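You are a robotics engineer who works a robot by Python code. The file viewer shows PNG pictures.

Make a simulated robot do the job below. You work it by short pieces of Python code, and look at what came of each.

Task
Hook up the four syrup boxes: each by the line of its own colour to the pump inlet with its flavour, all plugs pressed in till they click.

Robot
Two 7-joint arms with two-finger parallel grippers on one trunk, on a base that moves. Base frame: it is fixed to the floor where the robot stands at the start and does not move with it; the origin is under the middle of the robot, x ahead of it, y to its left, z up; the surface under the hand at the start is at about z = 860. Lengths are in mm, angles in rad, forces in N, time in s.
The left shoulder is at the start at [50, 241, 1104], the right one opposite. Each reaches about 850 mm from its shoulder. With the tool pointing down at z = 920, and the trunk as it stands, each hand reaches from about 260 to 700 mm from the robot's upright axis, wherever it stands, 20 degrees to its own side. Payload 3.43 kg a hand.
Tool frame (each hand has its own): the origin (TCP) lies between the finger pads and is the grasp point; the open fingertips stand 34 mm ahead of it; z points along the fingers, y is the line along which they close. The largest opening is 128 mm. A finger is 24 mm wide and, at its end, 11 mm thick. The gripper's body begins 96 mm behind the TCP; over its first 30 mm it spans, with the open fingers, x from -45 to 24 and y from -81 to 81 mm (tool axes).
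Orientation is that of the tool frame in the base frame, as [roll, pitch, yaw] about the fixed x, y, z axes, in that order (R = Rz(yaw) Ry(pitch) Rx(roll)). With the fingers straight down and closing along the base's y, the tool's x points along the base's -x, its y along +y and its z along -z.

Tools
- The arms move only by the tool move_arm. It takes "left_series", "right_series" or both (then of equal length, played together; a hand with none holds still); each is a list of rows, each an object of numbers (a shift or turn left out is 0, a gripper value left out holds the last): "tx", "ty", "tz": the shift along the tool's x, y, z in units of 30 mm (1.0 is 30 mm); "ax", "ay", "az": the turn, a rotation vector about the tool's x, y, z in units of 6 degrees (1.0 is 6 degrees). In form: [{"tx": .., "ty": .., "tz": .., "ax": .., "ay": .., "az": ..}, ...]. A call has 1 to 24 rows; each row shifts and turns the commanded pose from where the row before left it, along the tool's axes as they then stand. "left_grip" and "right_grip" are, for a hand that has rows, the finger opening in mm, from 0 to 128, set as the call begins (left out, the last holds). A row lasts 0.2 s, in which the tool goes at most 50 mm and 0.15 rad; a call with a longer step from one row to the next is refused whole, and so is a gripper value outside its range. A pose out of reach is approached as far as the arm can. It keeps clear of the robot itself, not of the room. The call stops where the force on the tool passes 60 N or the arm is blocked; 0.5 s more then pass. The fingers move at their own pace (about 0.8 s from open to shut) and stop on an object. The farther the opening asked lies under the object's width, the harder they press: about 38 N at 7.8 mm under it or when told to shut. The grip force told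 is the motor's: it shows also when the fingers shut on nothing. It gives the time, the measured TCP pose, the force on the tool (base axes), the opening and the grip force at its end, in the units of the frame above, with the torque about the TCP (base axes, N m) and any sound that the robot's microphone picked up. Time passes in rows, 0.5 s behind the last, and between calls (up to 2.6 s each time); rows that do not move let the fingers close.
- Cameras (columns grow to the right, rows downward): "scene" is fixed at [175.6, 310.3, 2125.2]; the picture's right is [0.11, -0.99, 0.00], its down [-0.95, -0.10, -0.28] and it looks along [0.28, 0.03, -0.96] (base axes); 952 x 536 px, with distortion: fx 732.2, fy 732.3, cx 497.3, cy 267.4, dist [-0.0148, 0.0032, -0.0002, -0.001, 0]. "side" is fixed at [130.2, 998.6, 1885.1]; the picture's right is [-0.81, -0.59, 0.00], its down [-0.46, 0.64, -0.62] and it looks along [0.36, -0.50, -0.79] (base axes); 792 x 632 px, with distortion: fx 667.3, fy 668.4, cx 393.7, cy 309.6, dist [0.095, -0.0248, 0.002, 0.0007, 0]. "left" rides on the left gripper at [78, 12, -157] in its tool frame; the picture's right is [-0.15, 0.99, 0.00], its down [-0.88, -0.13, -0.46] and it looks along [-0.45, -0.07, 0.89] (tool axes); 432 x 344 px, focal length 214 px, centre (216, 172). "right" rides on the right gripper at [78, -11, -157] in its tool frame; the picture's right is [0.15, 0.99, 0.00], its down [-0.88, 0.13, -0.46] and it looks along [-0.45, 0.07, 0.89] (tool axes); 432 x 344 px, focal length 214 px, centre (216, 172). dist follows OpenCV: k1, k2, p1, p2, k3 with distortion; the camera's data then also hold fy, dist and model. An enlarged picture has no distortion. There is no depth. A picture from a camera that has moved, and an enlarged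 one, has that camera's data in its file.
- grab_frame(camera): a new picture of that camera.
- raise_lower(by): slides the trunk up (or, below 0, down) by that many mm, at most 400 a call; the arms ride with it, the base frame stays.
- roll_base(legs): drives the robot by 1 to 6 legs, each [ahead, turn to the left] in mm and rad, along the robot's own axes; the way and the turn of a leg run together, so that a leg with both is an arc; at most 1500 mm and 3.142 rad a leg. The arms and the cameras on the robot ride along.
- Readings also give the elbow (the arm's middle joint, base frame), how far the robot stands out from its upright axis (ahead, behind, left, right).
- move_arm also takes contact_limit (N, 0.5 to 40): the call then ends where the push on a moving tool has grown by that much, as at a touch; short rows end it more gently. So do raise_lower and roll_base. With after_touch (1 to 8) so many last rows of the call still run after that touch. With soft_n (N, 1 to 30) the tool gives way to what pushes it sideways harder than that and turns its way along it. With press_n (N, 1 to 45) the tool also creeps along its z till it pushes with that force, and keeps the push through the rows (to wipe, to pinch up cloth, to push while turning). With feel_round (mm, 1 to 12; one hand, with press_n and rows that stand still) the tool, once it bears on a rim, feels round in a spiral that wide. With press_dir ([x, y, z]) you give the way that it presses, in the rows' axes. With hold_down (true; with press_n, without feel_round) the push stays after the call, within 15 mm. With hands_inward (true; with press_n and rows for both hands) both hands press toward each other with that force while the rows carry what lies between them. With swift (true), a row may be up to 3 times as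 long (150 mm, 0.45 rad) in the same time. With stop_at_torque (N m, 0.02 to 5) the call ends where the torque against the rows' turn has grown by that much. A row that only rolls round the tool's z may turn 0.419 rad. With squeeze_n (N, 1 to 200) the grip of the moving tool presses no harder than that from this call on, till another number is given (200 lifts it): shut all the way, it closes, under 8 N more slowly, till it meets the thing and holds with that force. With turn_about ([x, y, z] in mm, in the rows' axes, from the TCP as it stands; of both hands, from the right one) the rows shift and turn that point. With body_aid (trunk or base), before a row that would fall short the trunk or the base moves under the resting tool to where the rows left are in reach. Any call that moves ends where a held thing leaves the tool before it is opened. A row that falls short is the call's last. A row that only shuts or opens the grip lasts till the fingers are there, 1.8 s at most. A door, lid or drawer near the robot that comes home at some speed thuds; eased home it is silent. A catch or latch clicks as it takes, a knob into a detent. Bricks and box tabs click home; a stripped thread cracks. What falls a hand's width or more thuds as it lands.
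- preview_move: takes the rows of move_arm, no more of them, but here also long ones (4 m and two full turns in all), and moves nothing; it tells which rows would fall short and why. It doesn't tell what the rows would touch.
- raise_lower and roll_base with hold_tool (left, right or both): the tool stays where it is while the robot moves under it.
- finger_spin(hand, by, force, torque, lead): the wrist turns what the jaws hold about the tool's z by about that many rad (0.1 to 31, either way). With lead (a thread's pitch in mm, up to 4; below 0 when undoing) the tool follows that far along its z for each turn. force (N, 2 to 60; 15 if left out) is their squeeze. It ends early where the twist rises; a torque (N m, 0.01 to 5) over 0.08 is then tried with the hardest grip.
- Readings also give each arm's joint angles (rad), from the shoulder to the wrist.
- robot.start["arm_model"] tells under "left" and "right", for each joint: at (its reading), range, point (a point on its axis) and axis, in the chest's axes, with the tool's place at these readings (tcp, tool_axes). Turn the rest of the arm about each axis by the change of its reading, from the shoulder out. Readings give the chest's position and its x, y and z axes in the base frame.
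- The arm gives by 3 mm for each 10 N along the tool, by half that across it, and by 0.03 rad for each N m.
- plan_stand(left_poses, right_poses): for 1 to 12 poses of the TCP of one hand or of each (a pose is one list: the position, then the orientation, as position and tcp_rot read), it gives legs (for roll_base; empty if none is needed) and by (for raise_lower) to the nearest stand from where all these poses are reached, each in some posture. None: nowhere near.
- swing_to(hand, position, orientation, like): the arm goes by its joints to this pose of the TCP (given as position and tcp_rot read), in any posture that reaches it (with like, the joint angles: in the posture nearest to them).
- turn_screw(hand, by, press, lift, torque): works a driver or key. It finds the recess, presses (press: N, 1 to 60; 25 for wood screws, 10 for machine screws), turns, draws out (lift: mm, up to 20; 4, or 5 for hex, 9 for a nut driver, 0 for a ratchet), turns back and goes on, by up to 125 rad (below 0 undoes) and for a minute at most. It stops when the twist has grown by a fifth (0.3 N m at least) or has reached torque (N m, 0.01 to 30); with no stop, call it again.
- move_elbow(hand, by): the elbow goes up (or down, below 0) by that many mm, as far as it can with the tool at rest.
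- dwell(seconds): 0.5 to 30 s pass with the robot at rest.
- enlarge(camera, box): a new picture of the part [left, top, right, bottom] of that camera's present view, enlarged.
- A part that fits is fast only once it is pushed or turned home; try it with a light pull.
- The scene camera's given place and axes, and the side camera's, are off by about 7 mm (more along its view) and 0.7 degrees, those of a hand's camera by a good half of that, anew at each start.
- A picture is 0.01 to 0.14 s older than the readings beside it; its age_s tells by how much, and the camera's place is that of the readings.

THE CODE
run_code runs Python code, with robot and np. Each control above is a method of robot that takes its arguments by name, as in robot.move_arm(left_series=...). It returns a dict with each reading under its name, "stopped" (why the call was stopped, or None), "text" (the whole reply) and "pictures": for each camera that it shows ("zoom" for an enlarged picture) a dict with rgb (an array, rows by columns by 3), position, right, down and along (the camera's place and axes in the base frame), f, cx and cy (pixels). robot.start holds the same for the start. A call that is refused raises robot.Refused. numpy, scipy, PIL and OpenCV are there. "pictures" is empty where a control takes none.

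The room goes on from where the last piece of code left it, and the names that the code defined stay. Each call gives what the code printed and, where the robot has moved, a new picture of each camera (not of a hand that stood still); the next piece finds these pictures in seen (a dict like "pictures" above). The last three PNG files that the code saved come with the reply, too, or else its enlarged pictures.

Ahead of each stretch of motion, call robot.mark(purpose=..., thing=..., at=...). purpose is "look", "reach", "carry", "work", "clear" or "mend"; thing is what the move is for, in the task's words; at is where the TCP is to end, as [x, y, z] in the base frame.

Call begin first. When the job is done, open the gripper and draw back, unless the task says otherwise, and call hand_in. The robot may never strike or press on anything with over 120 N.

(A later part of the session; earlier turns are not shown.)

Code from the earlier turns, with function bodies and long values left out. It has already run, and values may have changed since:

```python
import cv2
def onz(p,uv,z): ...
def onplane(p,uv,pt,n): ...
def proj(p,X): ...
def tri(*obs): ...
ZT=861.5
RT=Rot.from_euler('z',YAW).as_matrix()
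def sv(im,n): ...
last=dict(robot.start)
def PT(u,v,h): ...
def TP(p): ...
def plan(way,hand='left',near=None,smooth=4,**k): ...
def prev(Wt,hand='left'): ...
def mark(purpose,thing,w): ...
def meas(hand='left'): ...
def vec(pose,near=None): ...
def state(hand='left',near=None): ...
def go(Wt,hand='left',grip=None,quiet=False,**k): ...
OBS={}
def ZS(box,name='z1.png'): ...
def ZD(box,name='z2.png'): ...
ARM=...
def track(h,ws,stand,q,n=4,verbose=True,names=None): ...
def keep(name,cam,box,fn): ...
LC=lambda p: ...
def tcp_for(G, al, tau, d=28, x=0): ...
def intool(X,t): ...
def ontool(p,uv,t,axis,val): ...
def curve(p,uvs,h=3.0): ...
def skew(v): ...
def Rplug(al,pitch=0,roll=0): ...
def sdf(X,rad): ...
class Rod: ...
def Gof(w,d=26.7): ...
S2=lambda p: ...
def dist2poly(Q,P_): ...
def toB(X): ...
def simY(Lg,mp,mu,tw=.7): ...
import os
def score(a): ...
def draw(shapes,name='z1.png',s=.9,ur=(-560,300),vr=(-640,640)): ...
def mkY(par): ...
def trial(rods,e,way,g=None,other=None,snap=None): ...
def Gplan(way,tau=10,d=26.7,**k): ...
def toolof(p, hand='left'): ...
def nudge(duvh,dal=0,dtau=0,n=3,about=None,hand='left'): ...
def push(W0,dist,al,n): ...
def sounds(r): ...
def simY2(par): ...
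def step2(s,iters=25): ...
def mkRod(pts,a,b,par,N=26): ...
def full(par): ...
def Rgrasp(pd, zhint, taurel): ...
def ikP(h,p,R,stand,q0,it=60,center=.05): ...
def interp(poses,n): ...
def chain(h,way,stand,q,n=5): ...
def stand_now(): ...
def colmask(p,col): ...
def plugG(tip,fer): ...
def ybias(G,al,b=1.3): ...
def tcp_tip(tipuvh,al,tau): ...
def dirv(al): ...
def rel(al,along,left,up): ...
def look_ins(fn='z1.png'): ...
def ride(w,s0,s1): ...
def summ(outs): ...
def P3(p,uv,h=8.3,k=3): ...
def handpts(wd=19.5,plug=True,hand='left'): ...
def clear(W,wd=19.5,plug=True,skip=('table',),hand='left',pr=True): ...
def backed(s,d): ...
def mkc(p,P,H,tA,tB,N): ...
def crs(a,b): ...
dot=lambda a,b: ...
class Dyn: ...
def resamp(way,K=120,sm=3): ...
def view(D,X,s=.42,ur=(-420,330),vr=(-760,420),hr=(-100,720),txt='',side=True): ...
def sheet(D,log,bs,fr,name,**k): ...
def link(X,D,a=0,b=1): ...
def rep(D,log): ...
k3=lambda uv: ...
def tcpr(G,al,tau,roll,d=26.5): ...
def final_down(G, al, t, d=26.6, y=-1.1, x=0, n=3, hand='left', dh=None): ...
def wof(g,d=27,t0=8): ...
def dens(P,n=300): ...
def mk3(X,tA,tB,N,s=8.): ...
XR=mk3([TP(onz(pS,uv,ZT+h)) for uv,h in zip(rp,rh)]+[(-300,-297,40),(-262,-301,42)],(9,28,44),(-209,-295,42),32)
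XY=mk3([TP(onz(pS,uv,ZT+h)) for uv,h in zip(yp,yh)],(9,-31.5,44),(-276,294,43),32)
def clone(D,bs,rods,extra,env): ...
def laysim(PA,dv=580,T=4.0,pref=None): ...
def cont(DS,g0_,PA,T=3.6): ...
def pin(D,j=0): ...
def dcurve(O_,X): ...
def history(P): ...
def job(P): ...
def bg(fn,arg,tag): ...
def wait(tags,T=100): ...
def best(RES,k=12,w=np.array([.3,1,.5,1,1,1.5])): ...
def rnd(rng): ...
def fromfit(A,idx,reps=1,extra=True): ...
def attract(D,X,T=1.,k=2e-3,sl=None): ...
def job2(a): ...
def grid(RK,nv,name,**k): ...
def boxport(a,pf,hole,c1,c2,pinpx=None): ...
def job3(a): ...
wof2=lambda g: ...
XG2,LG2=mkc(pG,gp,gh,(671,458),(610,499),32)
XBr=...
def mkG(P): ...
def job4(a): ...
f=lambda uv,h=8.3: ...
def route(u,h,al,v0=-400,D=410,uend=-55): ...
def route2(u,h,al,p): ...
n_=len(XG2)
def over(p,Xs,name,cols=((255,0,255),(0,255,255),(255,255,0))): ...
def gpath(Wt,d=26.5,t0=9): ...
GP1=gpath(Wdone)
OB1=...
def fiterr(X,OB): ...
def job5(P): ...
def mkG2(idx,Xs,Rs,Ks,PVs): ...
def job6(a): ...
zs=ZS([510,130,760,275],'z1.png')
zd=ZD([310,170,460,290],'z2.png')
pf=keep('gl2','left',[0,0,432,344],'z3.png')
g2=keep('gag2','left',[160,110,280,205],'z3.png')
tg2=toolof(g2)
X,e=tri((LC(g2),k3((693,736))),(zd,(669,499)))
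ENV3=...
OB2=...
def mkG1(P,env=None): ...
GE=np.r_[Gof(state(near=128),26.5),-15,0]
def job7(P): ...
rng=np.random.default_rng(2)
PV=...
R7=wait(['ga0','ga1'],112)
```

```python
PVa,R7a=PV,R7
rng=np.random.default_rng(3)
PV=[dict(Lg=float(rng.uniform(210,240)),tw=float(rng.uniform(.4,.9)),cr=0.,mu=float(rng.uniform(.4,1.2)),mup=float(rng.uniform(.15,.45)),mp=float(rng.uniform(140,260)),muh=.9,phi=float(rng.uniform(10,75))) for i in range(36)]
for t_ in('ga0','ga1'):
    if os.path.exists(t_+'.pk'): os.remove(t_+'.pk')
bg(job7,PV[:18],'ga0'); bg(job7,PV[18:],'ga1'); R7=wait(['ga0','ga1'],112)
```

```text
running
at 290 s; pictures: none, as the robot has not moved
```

```python
R7=wait(['ga0','ga1'],112)
if R7:
    X7=np.concatenate([r_[0] for r_ in R7]); X71=np.concatenate([r_[4] for r_ in R7]); E1=np.array([fiterr(x,OB1) for x in X71]); E2=np.array([fiterr(x,OB2) for x in X7]); o_=np.argsort(E2+E1*.5)
    for i in o_[:10]: print(round(E1[i],1),round(E2[i],1),{k:round(v,2) for k,v in PV[i].items()},np.round(X7[i][len(XG2)//2]),np.round(X7[i][-1]))
    over(zd,[X7[i] for i in o_[:3]],'z2.png'); over(zs,[X7[i] for i in o_[:3]],'z1.png')
```

```text
done
9.2 12.3 {'Lg': 222.47, 'tw': 0.82, 'cr': 0.0, 'mu': 0.59, 'mup': 0.35, 'mp': 188.64, 'muh': 0.9, 'phi': 27.24} [ 166. -132.   55.] [  -7. -445.    5.]
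13.1 10.8 {'Lg': 230.08, 'tw': 0.71, 'cr': 0.0, 'mu': 1.03, 'mup': 0.29, 'mp': 143.24, 'muh': 0.9, 'phi': 44.9} [ 184. -139.   77.] [  -8. -433.    3.]
6.4 14.3 {'Lg': 215.22, 'tw': 0.78, 'cr': 0.0, 'mu': 1.15, 'mup': 0.31, 'mp': 141.08, 'muh': 0.9, 'phi': 14.18} [ 162. -112.   43.] [   2. -433.    5.]
16.3 9.4 {'Lg': 233.61, 'tw': 0.79, 'cr': 0.0, 'mu': 0.44, 'mup': 0.26, 'mp': 150.19, 'muh': 0.9, 'phi': 22.58} [ 184. -135.   71.] [ -11. -432.    4.]
16.4 9.9 {'Lg': 233.22, 'tw': 0.6, 'cr': 0.0, 'mu': 0.42, 'mup': 0.31, 'mp': 164.63, 'muh': 0.9, 'phi': 58.18} [ 192. -138.   88.] [  -3. -423.    3.]
15.2 11.2 {'Lg': 235.73, 'tw': 0.72, 'cr': 0.0, 'mu': 0.91, 'mup': 0.27, 'mp': 182.79, 'muh': 0.9, 'phi': 56.73} [ 195. -144.   93.] [  -5. -425.    3.]
16.8 10.5 {'Lg': 236.29, 'tw': 0.74, 'cr': 0.0, 'mu': 0.84, 'mup': 0.32, 'mp': 219.97, 'muh': 0.9, 'phi': 31.05} [ 185. -140.   78.] [  -9. -433.    3.]
15.5 11.3 {'Lg': 230.89, 'tw': 0.55, 'cr': 0.0, 'mu': 0.4, 'mup': 0.44, 'mp': 175.81, 'muh': 0.9, 'phi': 30.41} [ 182. -127.   72.] [  -3. -425.    4.]
18.1 10.2 {'Lg': 235.49, 'tw': 0.6, 'cr': 0.0, 'mu': 0.78, 'mup': 0.19, 'mp': 223.81, 'muh': 0.9, 'phi': 28.98} [ 184. -133.   76.] [  -3. -429.    4.]
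11.9 13.4 {'Lg': 221.66, 'tw': 0.59, 'cr': 0.0, 'mu': 1.13, 'mup': 0.27, 'mp': 181.86, 'muh': 0.9, 'phi': 32.62} [ 170. -125.   59.] [  -0. -434.    5.]
at 290 s; pictures: z2.png, z1.png
```

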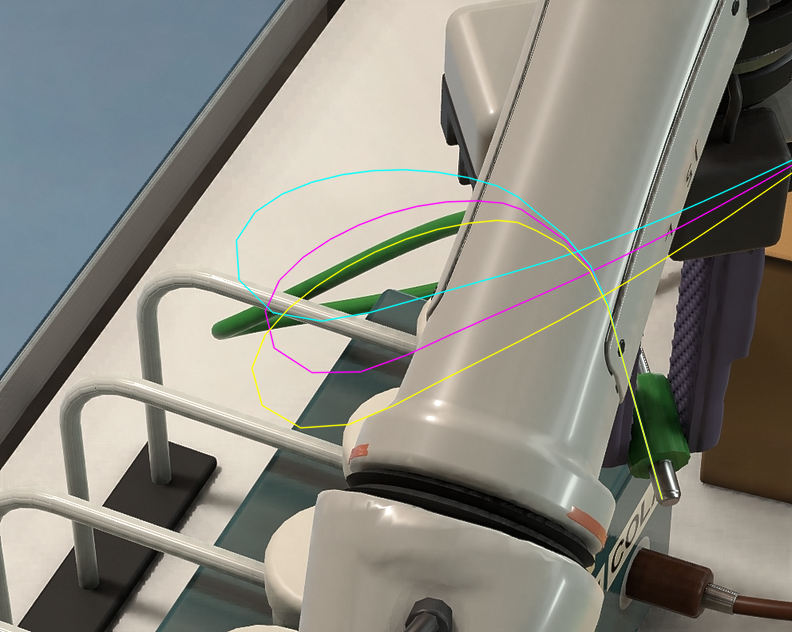

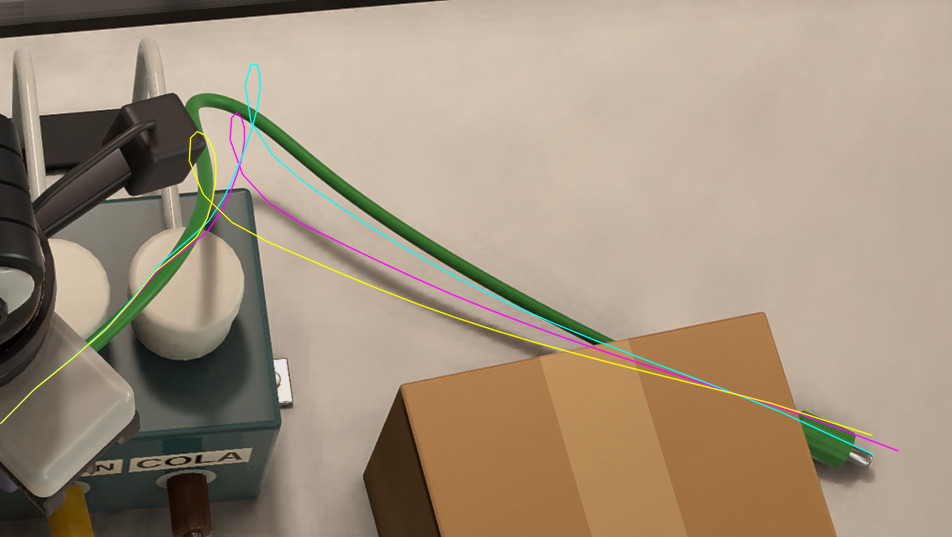

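```python
R7R=np.concatenate([r_[1] for r_ in R7]); K7=np.concatenate([r_[2] for r_ in R7]); BI=[o_[0],o_[3],o_[7]]
ENV4=ENV3+[(123,254,0.2,120,85,-1.5,128)]
def mkG3(idx,Xs,Rs,Ks,PVs):
    D=Dyn([XG2,XR,XY,XBr],[PVs[i] for i in idx],ENV4); D.dt=2.2e-4; k=D.kap(); n=len(XG2)
    for r_ in range(1,4):
        a,b_=D.off[r_],D.off[r_+1]; D.k0[:,a:b_-2]=k[:,a:b_-2]; pin(D,a); pin(D,b_-2)
    keep_=(D.rod[D.PI]==0); D.PI,D.PJ=D.PI[keep_],D.PJ[keep_]; D.cols=[(0,170,0),(230,0,0),(230,190,0),(130,40,20)]
    for b,i in enumerate(idx): D.x[b,:n]=Xs[i][:n]; D.R[b,:n-1]=Rs[i][:n-1]; D.k0[b,:n-2]=Ks[i][:n-2]
    pin(D); return D
def job8(P2s):
    D=mkG3(BI*len(P2s),X7,R7R,K7,PV); log=[]
    D.run(4.,{0:[resamp([tuple(GE)]+P2s[b//len(BI)]) for b in range(D.B)]},log,every=.25); D.run(.6,log=log)
    return D.x,D.R,D.k0,D.pose(D.pB[0]),log
fin=[(-48,88,110,0,0),(-43,88,44,0,0)]
PS=[[(-52,80,215,55,-8)]+fin,[(-42,10,235,70,-10),(-50,50,215,10,-3)]+fin,[(-48,-40,225,70,-8),(-52,10,200,10,0),(-50,75,170,0,0)]+fin,[(-55,10,195,60,0),(-52,55,165,5,0)]+fin]
for t_ in('ga0','ga1'):
    if os.path.exists(t_+'.pk'): os.remove(t_+'.pk')
bg(job8,PS[:2],'ga0'); bg(job8,PS[2:],'ga1'); R8=wait(['ga0','ga1'],112)
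if R8: grid(R8,3,'z1.png')
```

```text
done
0 [[37, -412, 9, -81, -5], [35, -419, 9, -83, -5], [37, -405, 9, -81, -3]]
1 [[36, -417, 9, -82, -3], [35, -418, 9, -83, -5], [37, -397, 9, -80, -5]]
2 [[40, -454, 8, -82, 2], [40, -454, 8, -82, 2], [40, -446, 8, -82, 1]]
3 [[38, -432, 8, -81, 0], [37, -433, 8, -82, 0], [40, -418, 8, -80, 0]]
at 290 s; pictures: z1.png
```

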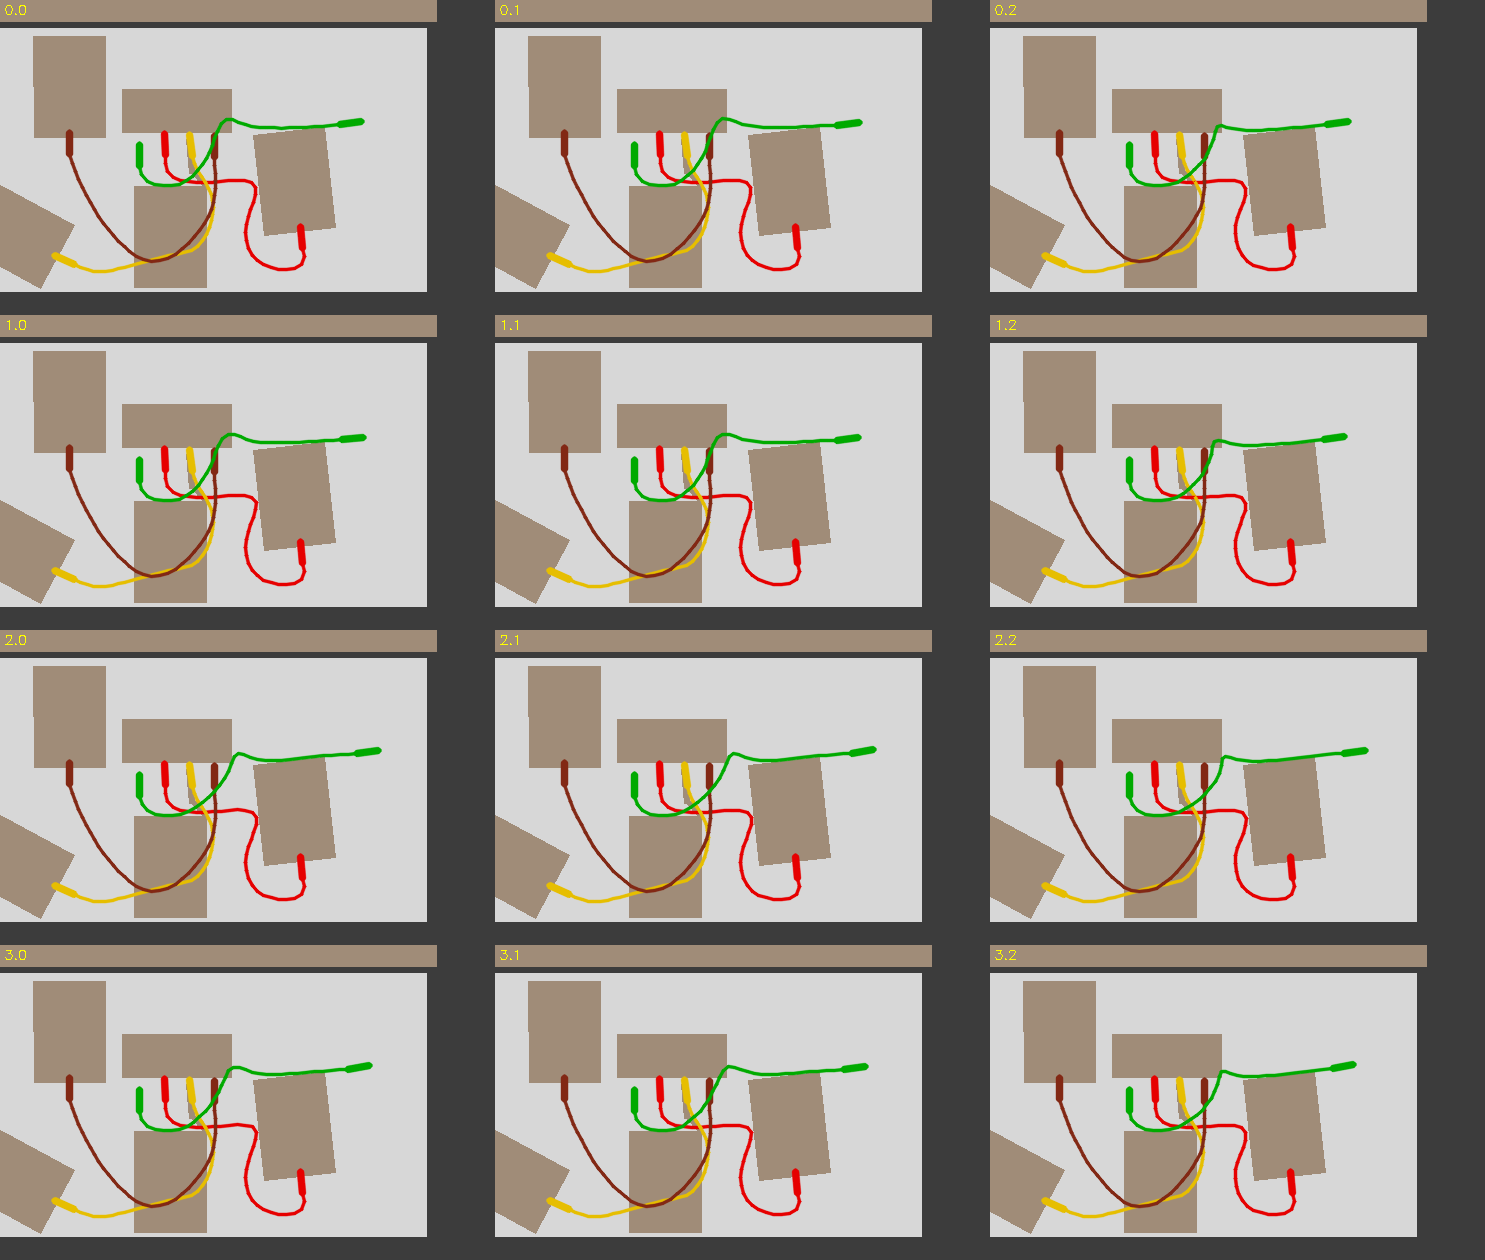

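```python
ims=[cv2.resize(np.ascontiguousarray(OBS[k]['rgb'][40:290,150:290]),None,fx=3,fy=3,interpolation=cv2.INTER_CUBIC) for k in('g','g2','g3','gag')]
sv(np.hstack(ims),'z1.png')
for k in('g','g2','g3','gag'): print(k,OBS[k]['f'],OBS[k]['cx'],OBS[k]['cy'],np.round(vec(toolof(OBS[k])),1))
```

```text
g 770.1 201.6 224.2 [-110.3  190.9   41.   -80.7  -11.7    1. ]
g2 1022.1 196.9 367.9 [-111.4  187.    75.2  -78.   -11.6    1.1]
g3 1184.8 171.7 288.3 [-110.3  190.9   41.   -80.7  -11.7    1. ]
gag 770.1 201.6 224.2 [-102.4 -477.3   34.4 -145.     9.     0.1]
at 290 s; pictures: z1.png
```

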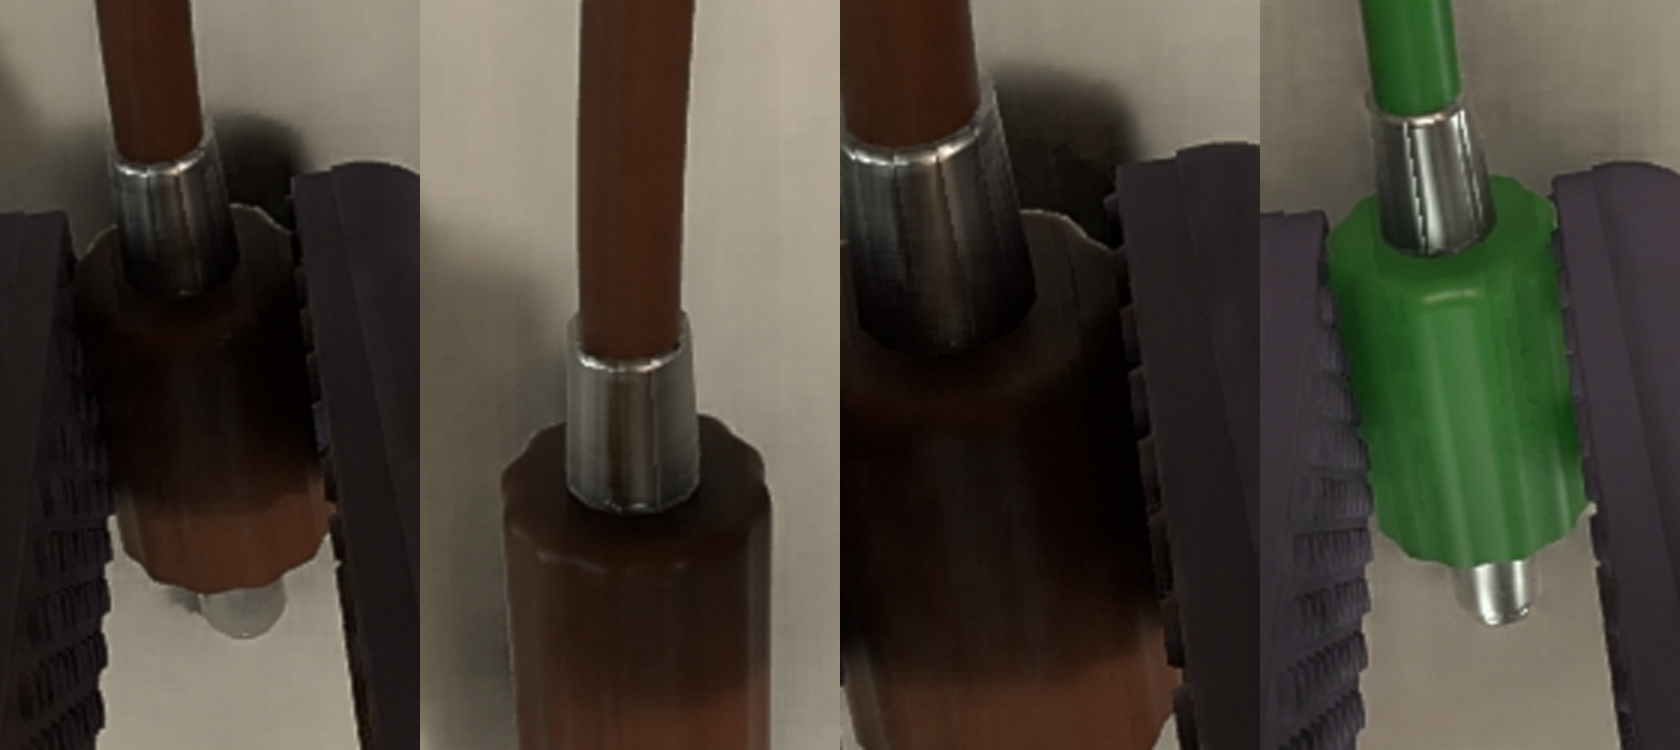

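```python
PIN=np.array([-27.8,-0.8,32.5])
way=[wof((-48,-32,212,72,0),26.5,2),wof((-54,15,185,10,0),26.5,10),wof((-50,80,160,0,0),26.5,13.5),tcp_tip((-20,88,128),0,13.5)]
W=plan(way,near=128,step=30,astep=7.2); t_=prev(W); print(len(W),t_); c_=clear(W,wd=17.6)
if t_.startswith('every') and len(W)<=24 and min(v[0] for v in c_.values())>12:
    r=go(W); print(sounds(r))
```

```text
23 every row is in reach
{'pump': (36, 22.0, (-32, 0, 33))}
left meas [-54.6  88.8 153.5   0.2  13.1   0.3] aim [-54.6  88.8 153.1  -0.   13.5   0. ] F [-0.1 -2.1  1.7] T [-0.04, 0.03, 0.12] w 17.6 gf 37.3 q [1.66, 1.96, -1.49, 2.06, -1.76, 1.75, -1.54]
t 295.3 stopped None {} base [-128.0, 538.9, -1.341] chest [-126.0, 536.5, 1203.0]
[]
at 296 s; pictures: scene, left, side
```

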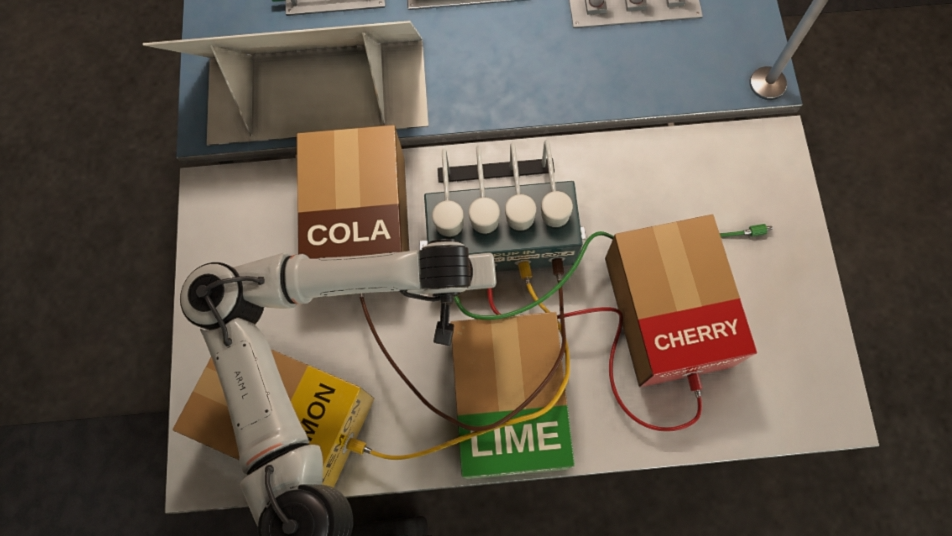

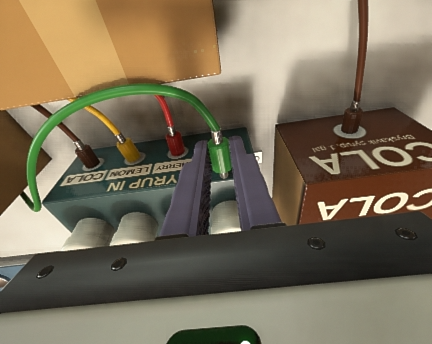

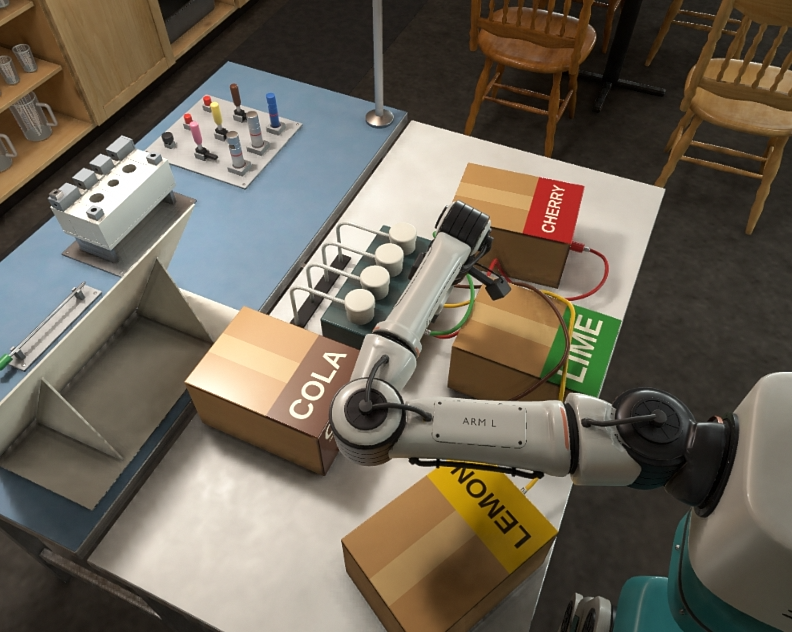

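```python
W=plan([tcp_tip((-19,88,70),0,13.5),tcp_tip((-17.5,88,44),0,13.5)],near=0,step=16); t_=prev(W); print(len(W),t_); c_=clear(W,wd=17.6)
if t_.startswith('every'):
    r=go(W,contact_limit=10)
    a=keep('gin','left',[180,130,270,202],'z1.png'); sv(cv2.resize(a['rgb'],None,fx=3,fy=3,interpolation=cv2.INTER_CUBIC),'z1.png')
```

```text
8 every row is in reach
{'pump': (27, 6.0, (-32, 0, 33)), 'lime': (29, 7.0, (18, 8, -70))}
left meas [-53.7  89.8  69.6   0.2  13.3   0.4] aim [-52.1  88.8  69.1  -0.   13.5   0. ] F [0.2 0.1 0.3] T [0.0, 0.0, 0.08] w 17.6 gf 38.1 q [1.58, 1.97, -1.73, 2.05, -1.87, 1.47, -1.48]
t 300.0 stopped None {} base [-128.0, 539.0, -1.341] chest [-126.3, 536.6, 1204.7]
at 300 s; pictures: scene, left, side, z1.png
```

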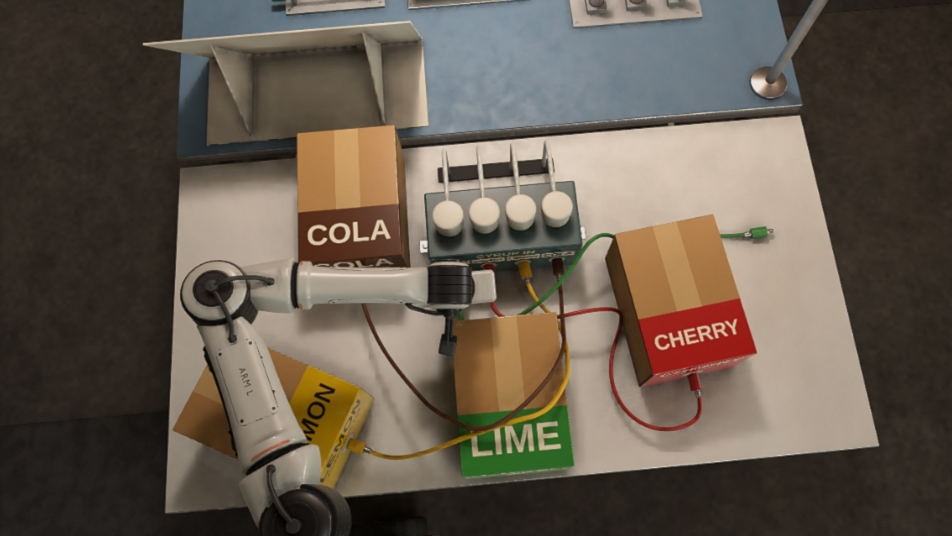

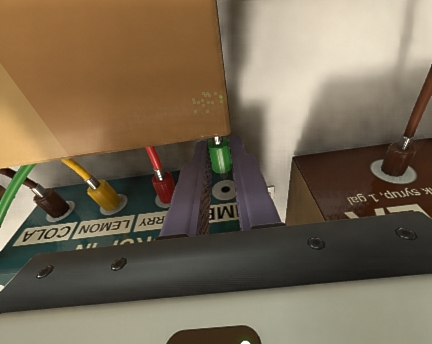

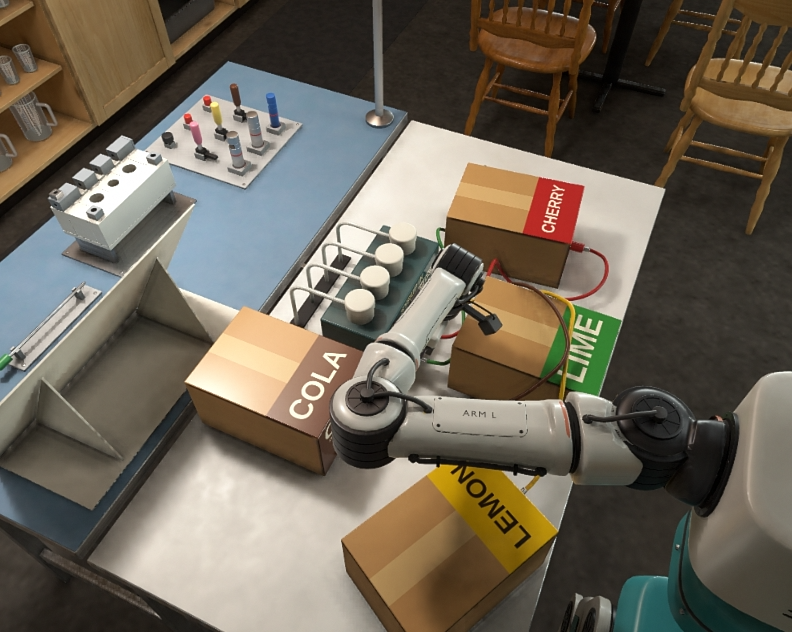

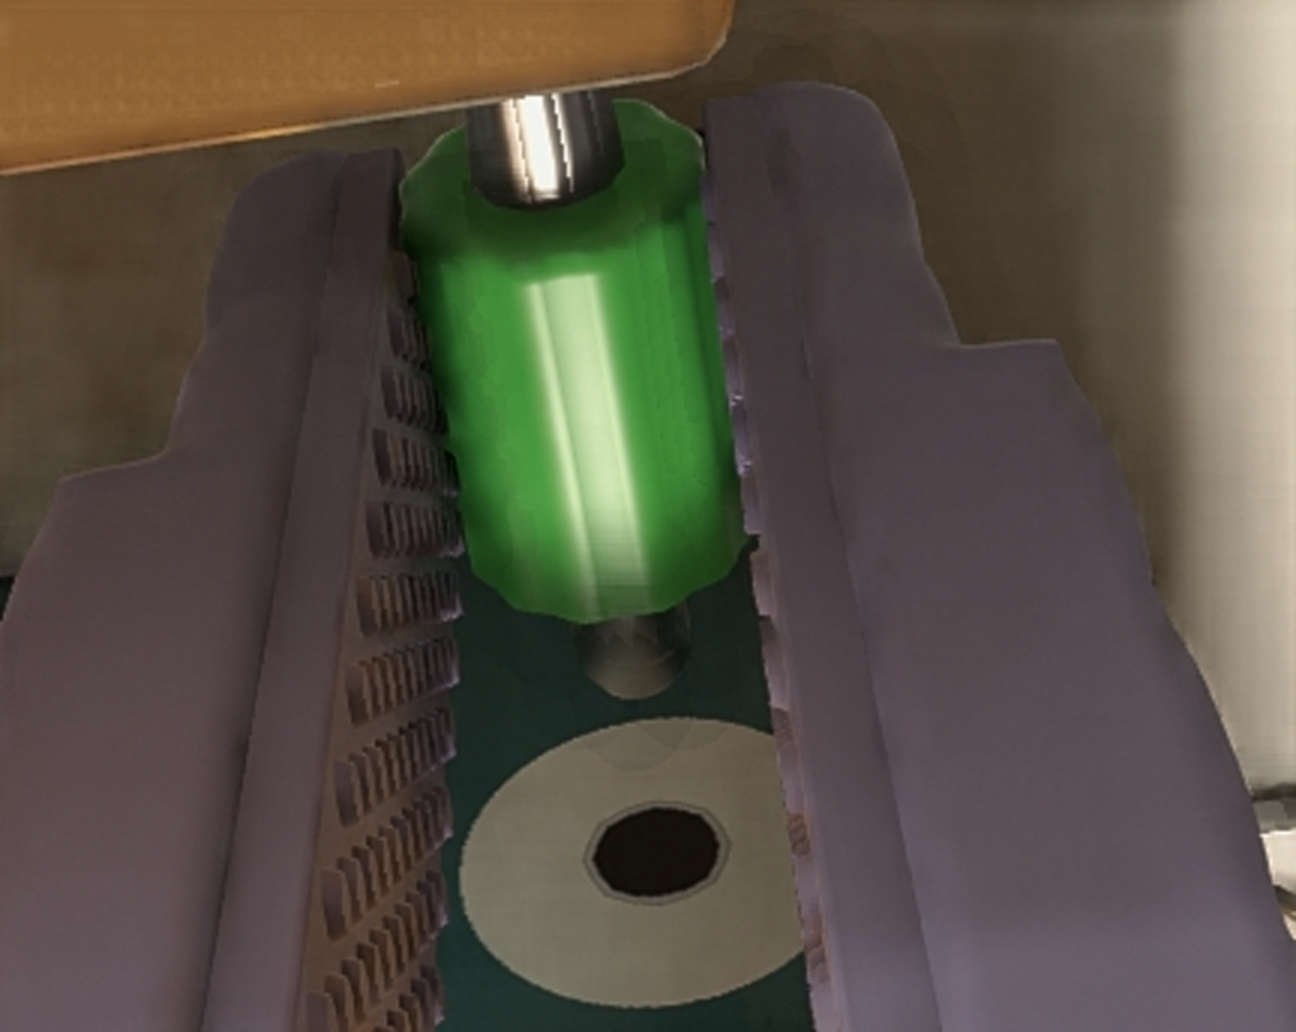

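```python
ta=toolof(a); A_=LC(a); Pn=TP(ta[0]+ta[1]@PIN); print('tool',np.round(vec(ta),1),'pin',Pn,'pin px',proj(A_,ta[0]+ta[1]@PIN)[0]*3+1)
for u_ in(-7,-5,-3):
    H=TP(onplane(A_,k3((657,852)),PT(u_,0,0),RT@dirv(0))); 
    e1=TP(onplane(A_,k3((460,880)),PT(u_,0,0),RT@dirv(0))); t1=TP(onplane(A_,k3((675,717)),PT(u_,0,0),RT@dirv(0))); b1=TP(onplane(A_,k3((640,1007)),PT(u_,0,0),RT@dirv(0)))
    print(u_,'H',H,'off',H-Pn,'ring r',np.linalg.norm(e1-H),'d',np.linalg.norm(t1-b1))
pf=keep('ginf','left',[0,140,280,260],'z2.png')
```

```text
tool [-54.4  88.1  68.6   0.3  13.2   0.6] pin [-19.9  87.7  43.4] pin px [634.9 686.8]
-7 H [-7.  87.5 46.7] off [12.9 -0.2  3.3] ring r 14.12845185364546 d 28.32353745273943
-5 H [-5.  87.5 44.7] off [14.9 -0.3  1.4] ring r 14.310797618243198 d 28.689088975753823
-3 H [-3.  87.4 42.8] off [16.9 -0.4 -0.6] ring r 14.493143382841025 d 29.054640498767995
at 300 s; pictures: z2.png
```

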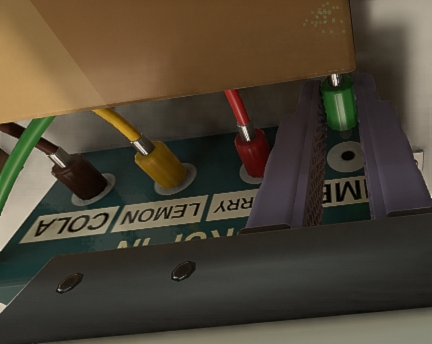

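```python
W=push(nudge([12,-0.3,0.7],dtau=0.2,n=3),17,0,8)
mark('work','press the green plug into the LIME inlet',W[-1])
w_b=state(near=0)
r=go(W,contact_limit=10); print(sounds(r)); print('moved',np.round(vec(meas('left'))-vec(ta),1))
a2=keep('gin2','left',[180,130,270,202],'z1.png')
```

```text
left meas [-28.6  88.4  70.2  -0.2  13.2   0.1] aim [-23.2  88.5  69.7  -0.   13.7   0. ] F [-7.9 -0.2  2.4] T [-0.0, 0.17, 0.04] w 17.6 gf 38.0 q [1.61, 1.97, -1.74, 1.97, -1.87, 1.46, -1.57]
t 302.6 stopped None {} base [-128.1, 539.0, -1.341] chest [-127.3, 537.0, 1205.2]
[]
moved [25.8  0.3  1.6 -0.5 -0.  -0.4]
at 303 s; pictures: scene, left, side, z1.png
```

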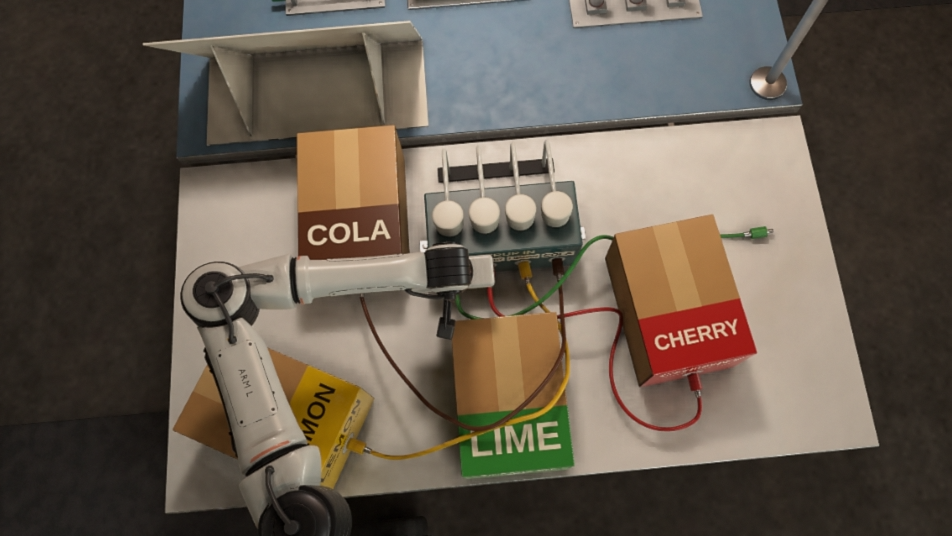

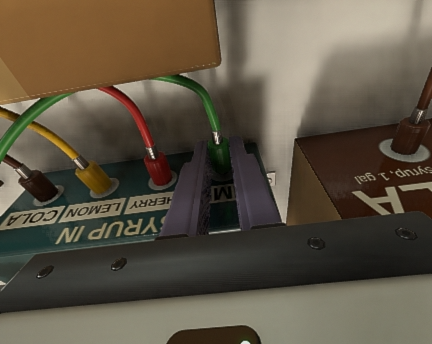

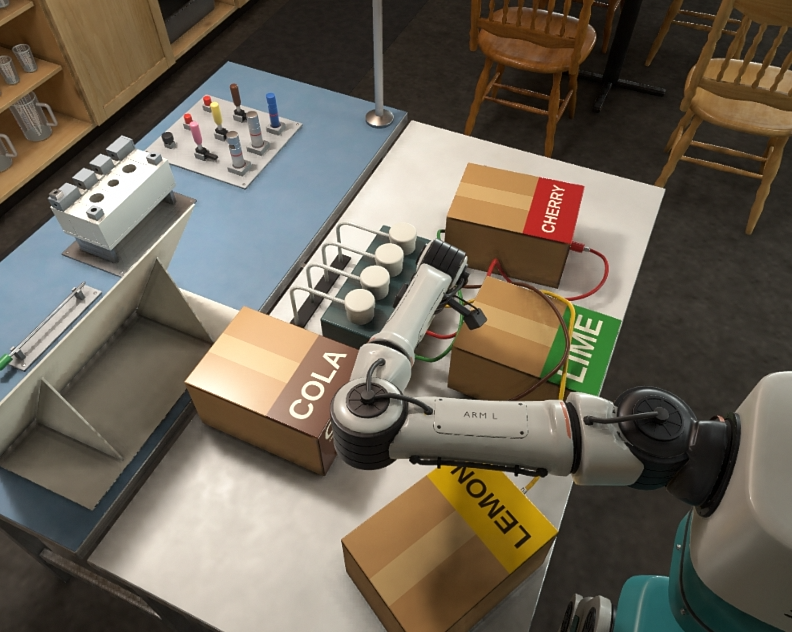

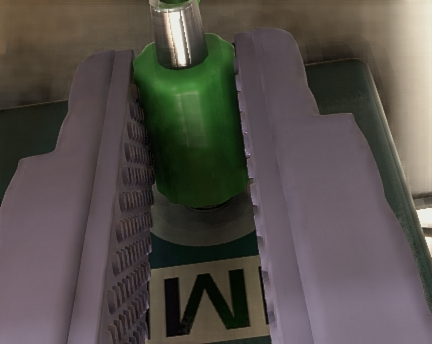

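```python
r=go(nudge([9.5,0,0],dtau=0.8,n=1)); print(sounds(r))
```

```text
left meas [-24.2  88.   70.9  -0.2  13.3   0. ] aim [-14.1  88.5  69.2  -0.   14.5   0. ] F [-16.7   1.8   4.8] T [0.04, 0.42, 0.11] w 17.6 gf 37.6 q [1.61, 1.97, -1.74, 1.95, -1.87, 1.44, -1.59]
t 303.1 stopped None {'heard': 'snap'} base [-128.1, 539.0, -1.341] chest [-128.1, 536.5, 1206.1]
['heard: snap']
at 303 s; pictures: scene, left, side
```

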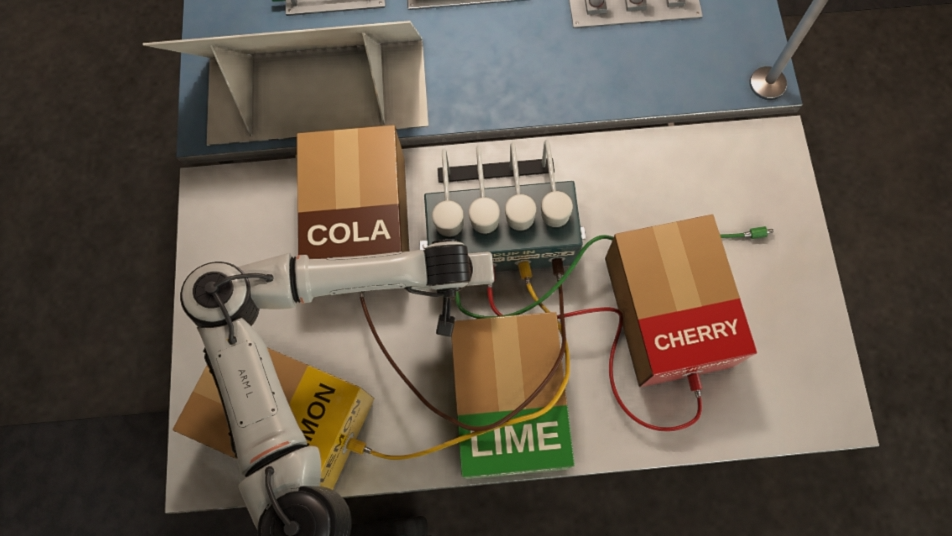

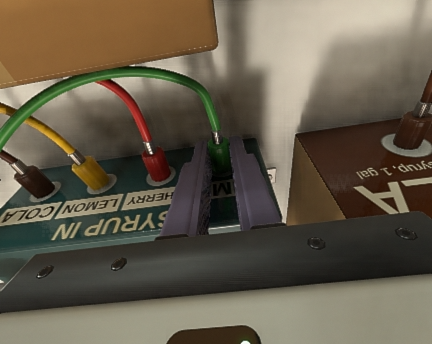

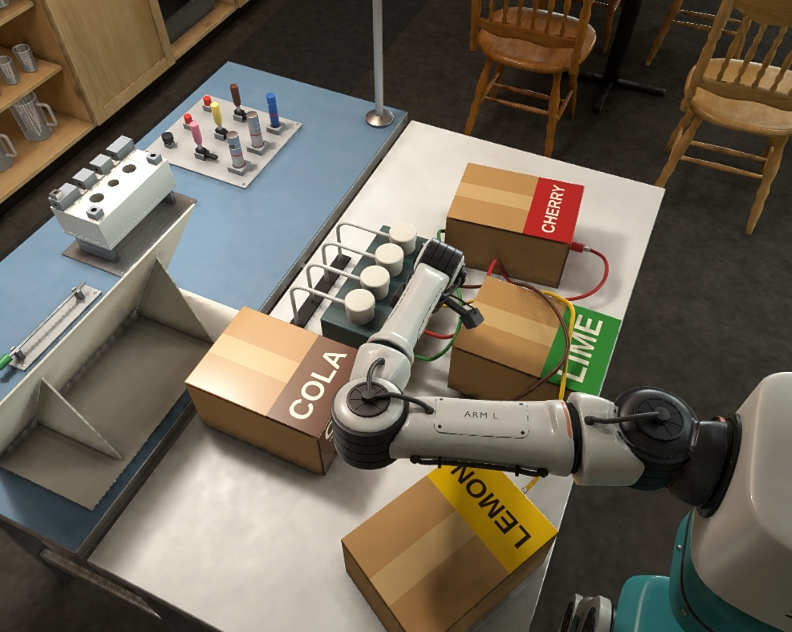

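```python
r=go(nudge([-14,0,0.8],dtau=-0.8,n=3)); print(sounds(r))
a2=keep('gin3','left',[180,130,270,202],'z1.png'); print(np.round(vec(toolof(a2)),1))
zs=ZS([700,200,800,265],'z2.png')
```

```text
left meas [-24.5  88.8  68.7   0.4  14.4  -0.2] aim [-27.7  88.5  70.5  -0.   13.7   0. ] F [ 7.3 -1.4  1.8] T [-0.01, -0.19, 0.03] w 17.6 gf 37.7 q [1.6, 1.97, -1.74, 1.98, -1.89, 1.44, -1.55]
t 304.0 stopped None {} base [-127.7, 539.0, -1.341] chest [-124.5, 536.8, 1205.7]
[]
[-24.2  87.8  68.9   0.5  14.4  -0. ]
at 304 s; pictures: scene, right, side, z1.png, z2.png
```

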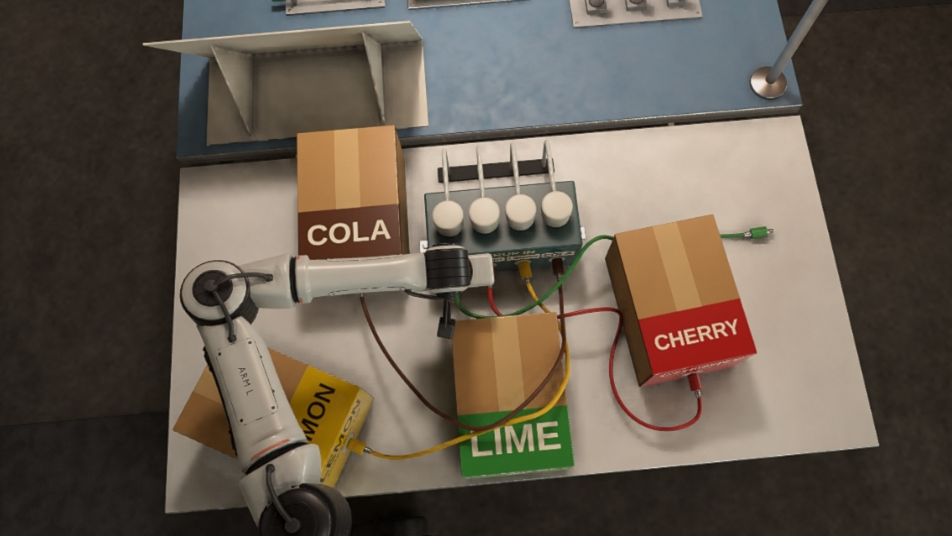

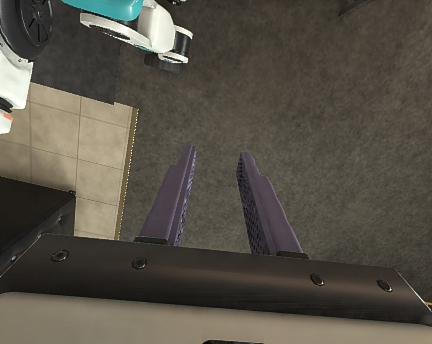

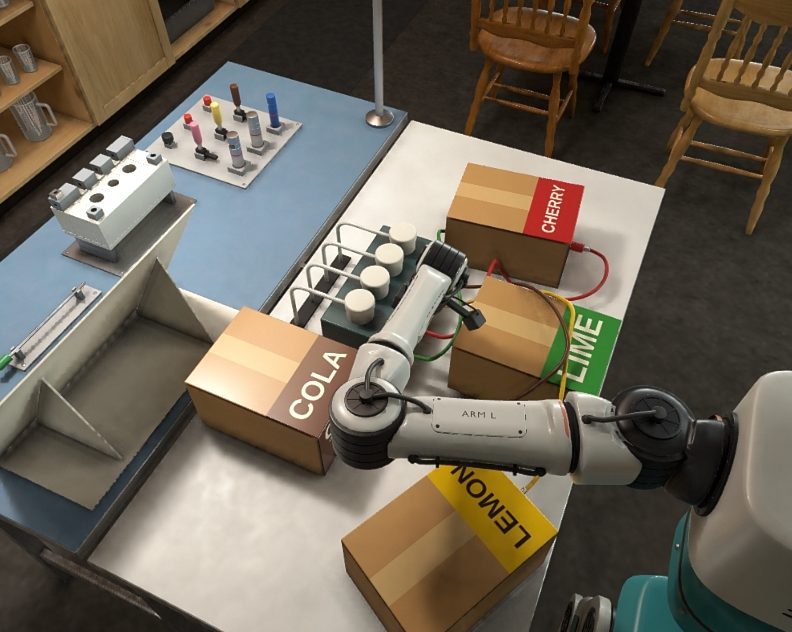

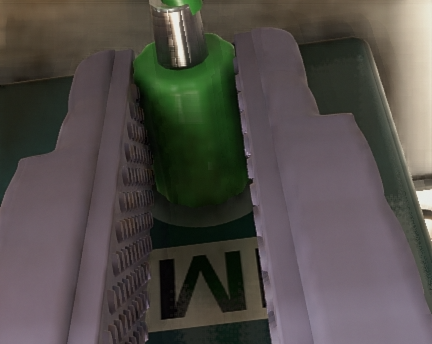

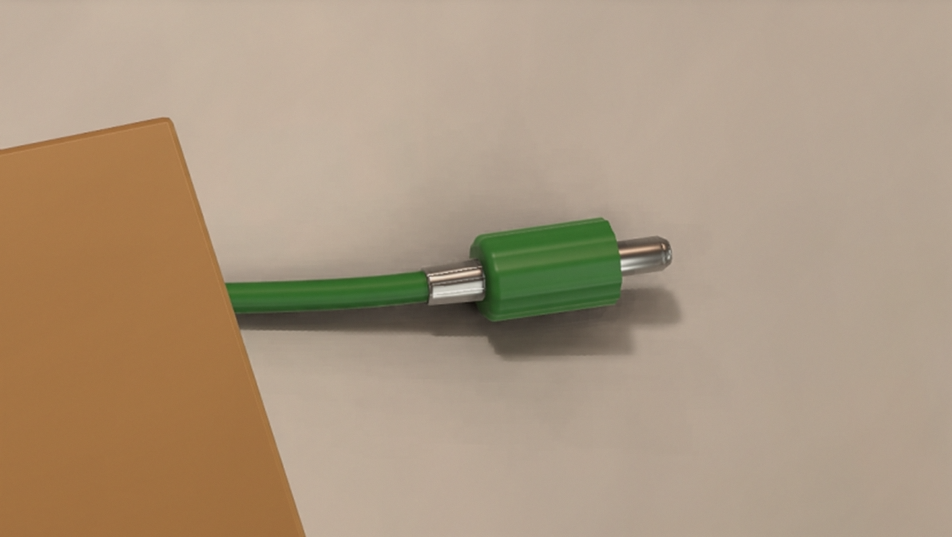

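```python
f=lambda uv,h=8.3: TP(onz(zs,uv,ZT+h))
Gb,alb,_,Lb=plugG(f((668,253)),f((425,288))); print(Gb,alb,Lb)
print(ARM['left']['lo'],ARM['left']['hi'])
s0=stand_now(); print(s0); q0=last['left_joint angles']
for D_ in(300,340,380,420,470,520):
    s1=backed(s0,D_)
    for al_ in(-70,-78,-85):
        w0=state(near=0); w1=w0+[0,0,150,0,-5,0]; w2=ride([*tcp_for(Gb+[0,0,210],-45,6,27)],s1,s0); w3=ride(w2,s0,s1)
        q,e,mg=track('left',[w0,w1,w2,w3,tcp_for(Gb+[0,0,60],al_,9,27),tcp_for(Gb,al_,9,27)],[s0]*3+[s1]*3,q0,n=6,verbose=False)
        print(D_,np.round(s1[:2]),al_,np.round(q,2).tolist(),round(e,1),round(mg,2))
```

```text
[  25.7 -465.5    8.3] -86.6902951740405 54.96000852980218
[-1.2 -0.4 -2.6  0.  -2.9 -2.  -3. ] [3.  2.6 2.6 2.5 2.9 2.  3. ]
(-640, 319, np.float64(-88.5), 1206)
300 [-632.   19.] -70 [-1.15, 2.07, 0.62, 0.85, -0.94, 1.03, -3.0] 126.2 0.0
300 [-632.   19.] -78 [-1.15, 2.05, 0.73, 0.81, -0.95, 1.09, -3.0] 189.5 0.0
300 [-632.   19.] -85 [-1.15, 2.04, 0.81, 0.75, -0.93, 1.15, -3.0] 249.3 0.0
340 [-631.  -21.] -70 [-1.14, 1.92, 0.6, 1.07, -1.15, 1.01, -3.0] 25.8 0.0
340 [-631.  -21.] -78 [-1.15, 1.89, 0.72, 1.04, -1.16, 1.05, -3.0] 89.2 0.0
340 [-631.  -21.] -85 [-1.15, 1.89, 0.76, 1.01, -1.13, 1.08, -3.0] 141.7 0.0
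380 [-630.  -61.] -70 [-0.85, 1.79, 0.38, 1.25, -1.27, 1.01, -3.0] 13.9 0.0
380 [-630.  -61.] -78 [-0.95, 1.75, 0.54, 1.23, -1.3, 1.06, -3.0] 45.8 0.0
380 [-630.  -61.] -85 [-1.04, 1.74, 0.64, 1.21, -1.3, 1.08, -3.0] 74.8 0.0
420 [-629. -101.] -70 [0.35, 1.61, -0.65, 1.39, -1.5, 1.13, -3.0] 4.7 0.0
420 [-629. -101.] -78 [0.59, 1.6, -0.87, 1.37, -1.48, 1.14, -3.0] 38.2 0.0
420 [-629. -101.] -85 [0.74, 1.59, -1.01, 1.35, -1.46, 1.15, -3.0] 67.7 0.0
470 [-628. -151.] -70 [1.0, 1.75, -1.36, 1.54, -1.47, 1.07, -3.0] 6.8 0.0
470 [-628. -151.] -78 [1.31, 1.75, -1.6, 1.52, -1.5, 1.12, -3.0] 39.8 0.0
470 [-628. -151.] -85 [1.48, 1.75, -1.74, 1.5, -1.5, 1.16, -3.0] 68.9 0.0
520 [-626. -201.] -70 [1.27, 1.89, -1.62, 1.65, -1.51, 1.07, -3.0] 13.2 0.0
520 [-626. -201.] -78 [1.45, 1.9, -1.73, 1.63, -1.53, 1.13, -3.0] 46.6 0.0
520 [-626. -201.] -85 [1.56, 1.9, -1.8, 1.61, -1.54, 1.17, -3.0] 75.7 0.0
at 304 s; pictures: none, as the robot has not moved
```

```python
PC=[(-48,-32,212,72,-11.5),(-54,15,185,10,-3.5),(-50,80,160,0,0),(-48,88,128,0,0),(-47,88,70,0,0),(-45,88,44,0,0),(-18,88,44,0,0)]
BI=[o_[0],o_[1],o_[3],o_[7],o_[2],o_[9]]
def job9(idx):
    D=mkG3(idx,X7,R7R,K7,PV)
    D.run(4.5,{0:[resamp([tuple(GE)]+PC,sm=2) for b in range(D.B)]}); D.run(.6)
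    return D.x,D.R,D.k0,D.pose(D.pB[0])
for t_ in('ga0','ga1'):
    if os.path.exists(t_+'.pk'): os.remove(t_+'.pk')
bg(job9,BI[:3],'ga0'); bg(job9,BI[3:],'ga1'); R9=wait(['ga0','ga1'],112)
if R9:
    X9=np.concatenate([r_[0] for r_ in R9]); print(np.round(np.concatenate([r_[3] for r_ in R9])))
    zs=ZS([420,200,790,350],'z1.png'); over(zs,[X9[i][:n_] for i in(0,2,4)],'z1.png')
    pf=keep('gin4','left',[0,0,432,344],'z3.png'); over(LC(pf),[X9[i][:n_] for i in(0,2,4)],'z3.png')
    zd=ZD([380,190,540,380],'z2.png'); over(zd,[X9[i][:n_] for i in(0,2,4)],'z2.png')
```

```text
done
[[  40. -451.    8.  -82.    3.]
 [  40. -437.    8.  -80.    3.]
 [  40. -451.    8.  -81.    3.]
 [  40. -444.    8.  -82.    1.]
 [  40. -454.    8.  -82.    2.]
 [  40. -443.    8.  -82.    1.]]
at 304 s; pictures: z1.png, z3.png, z2.png
```

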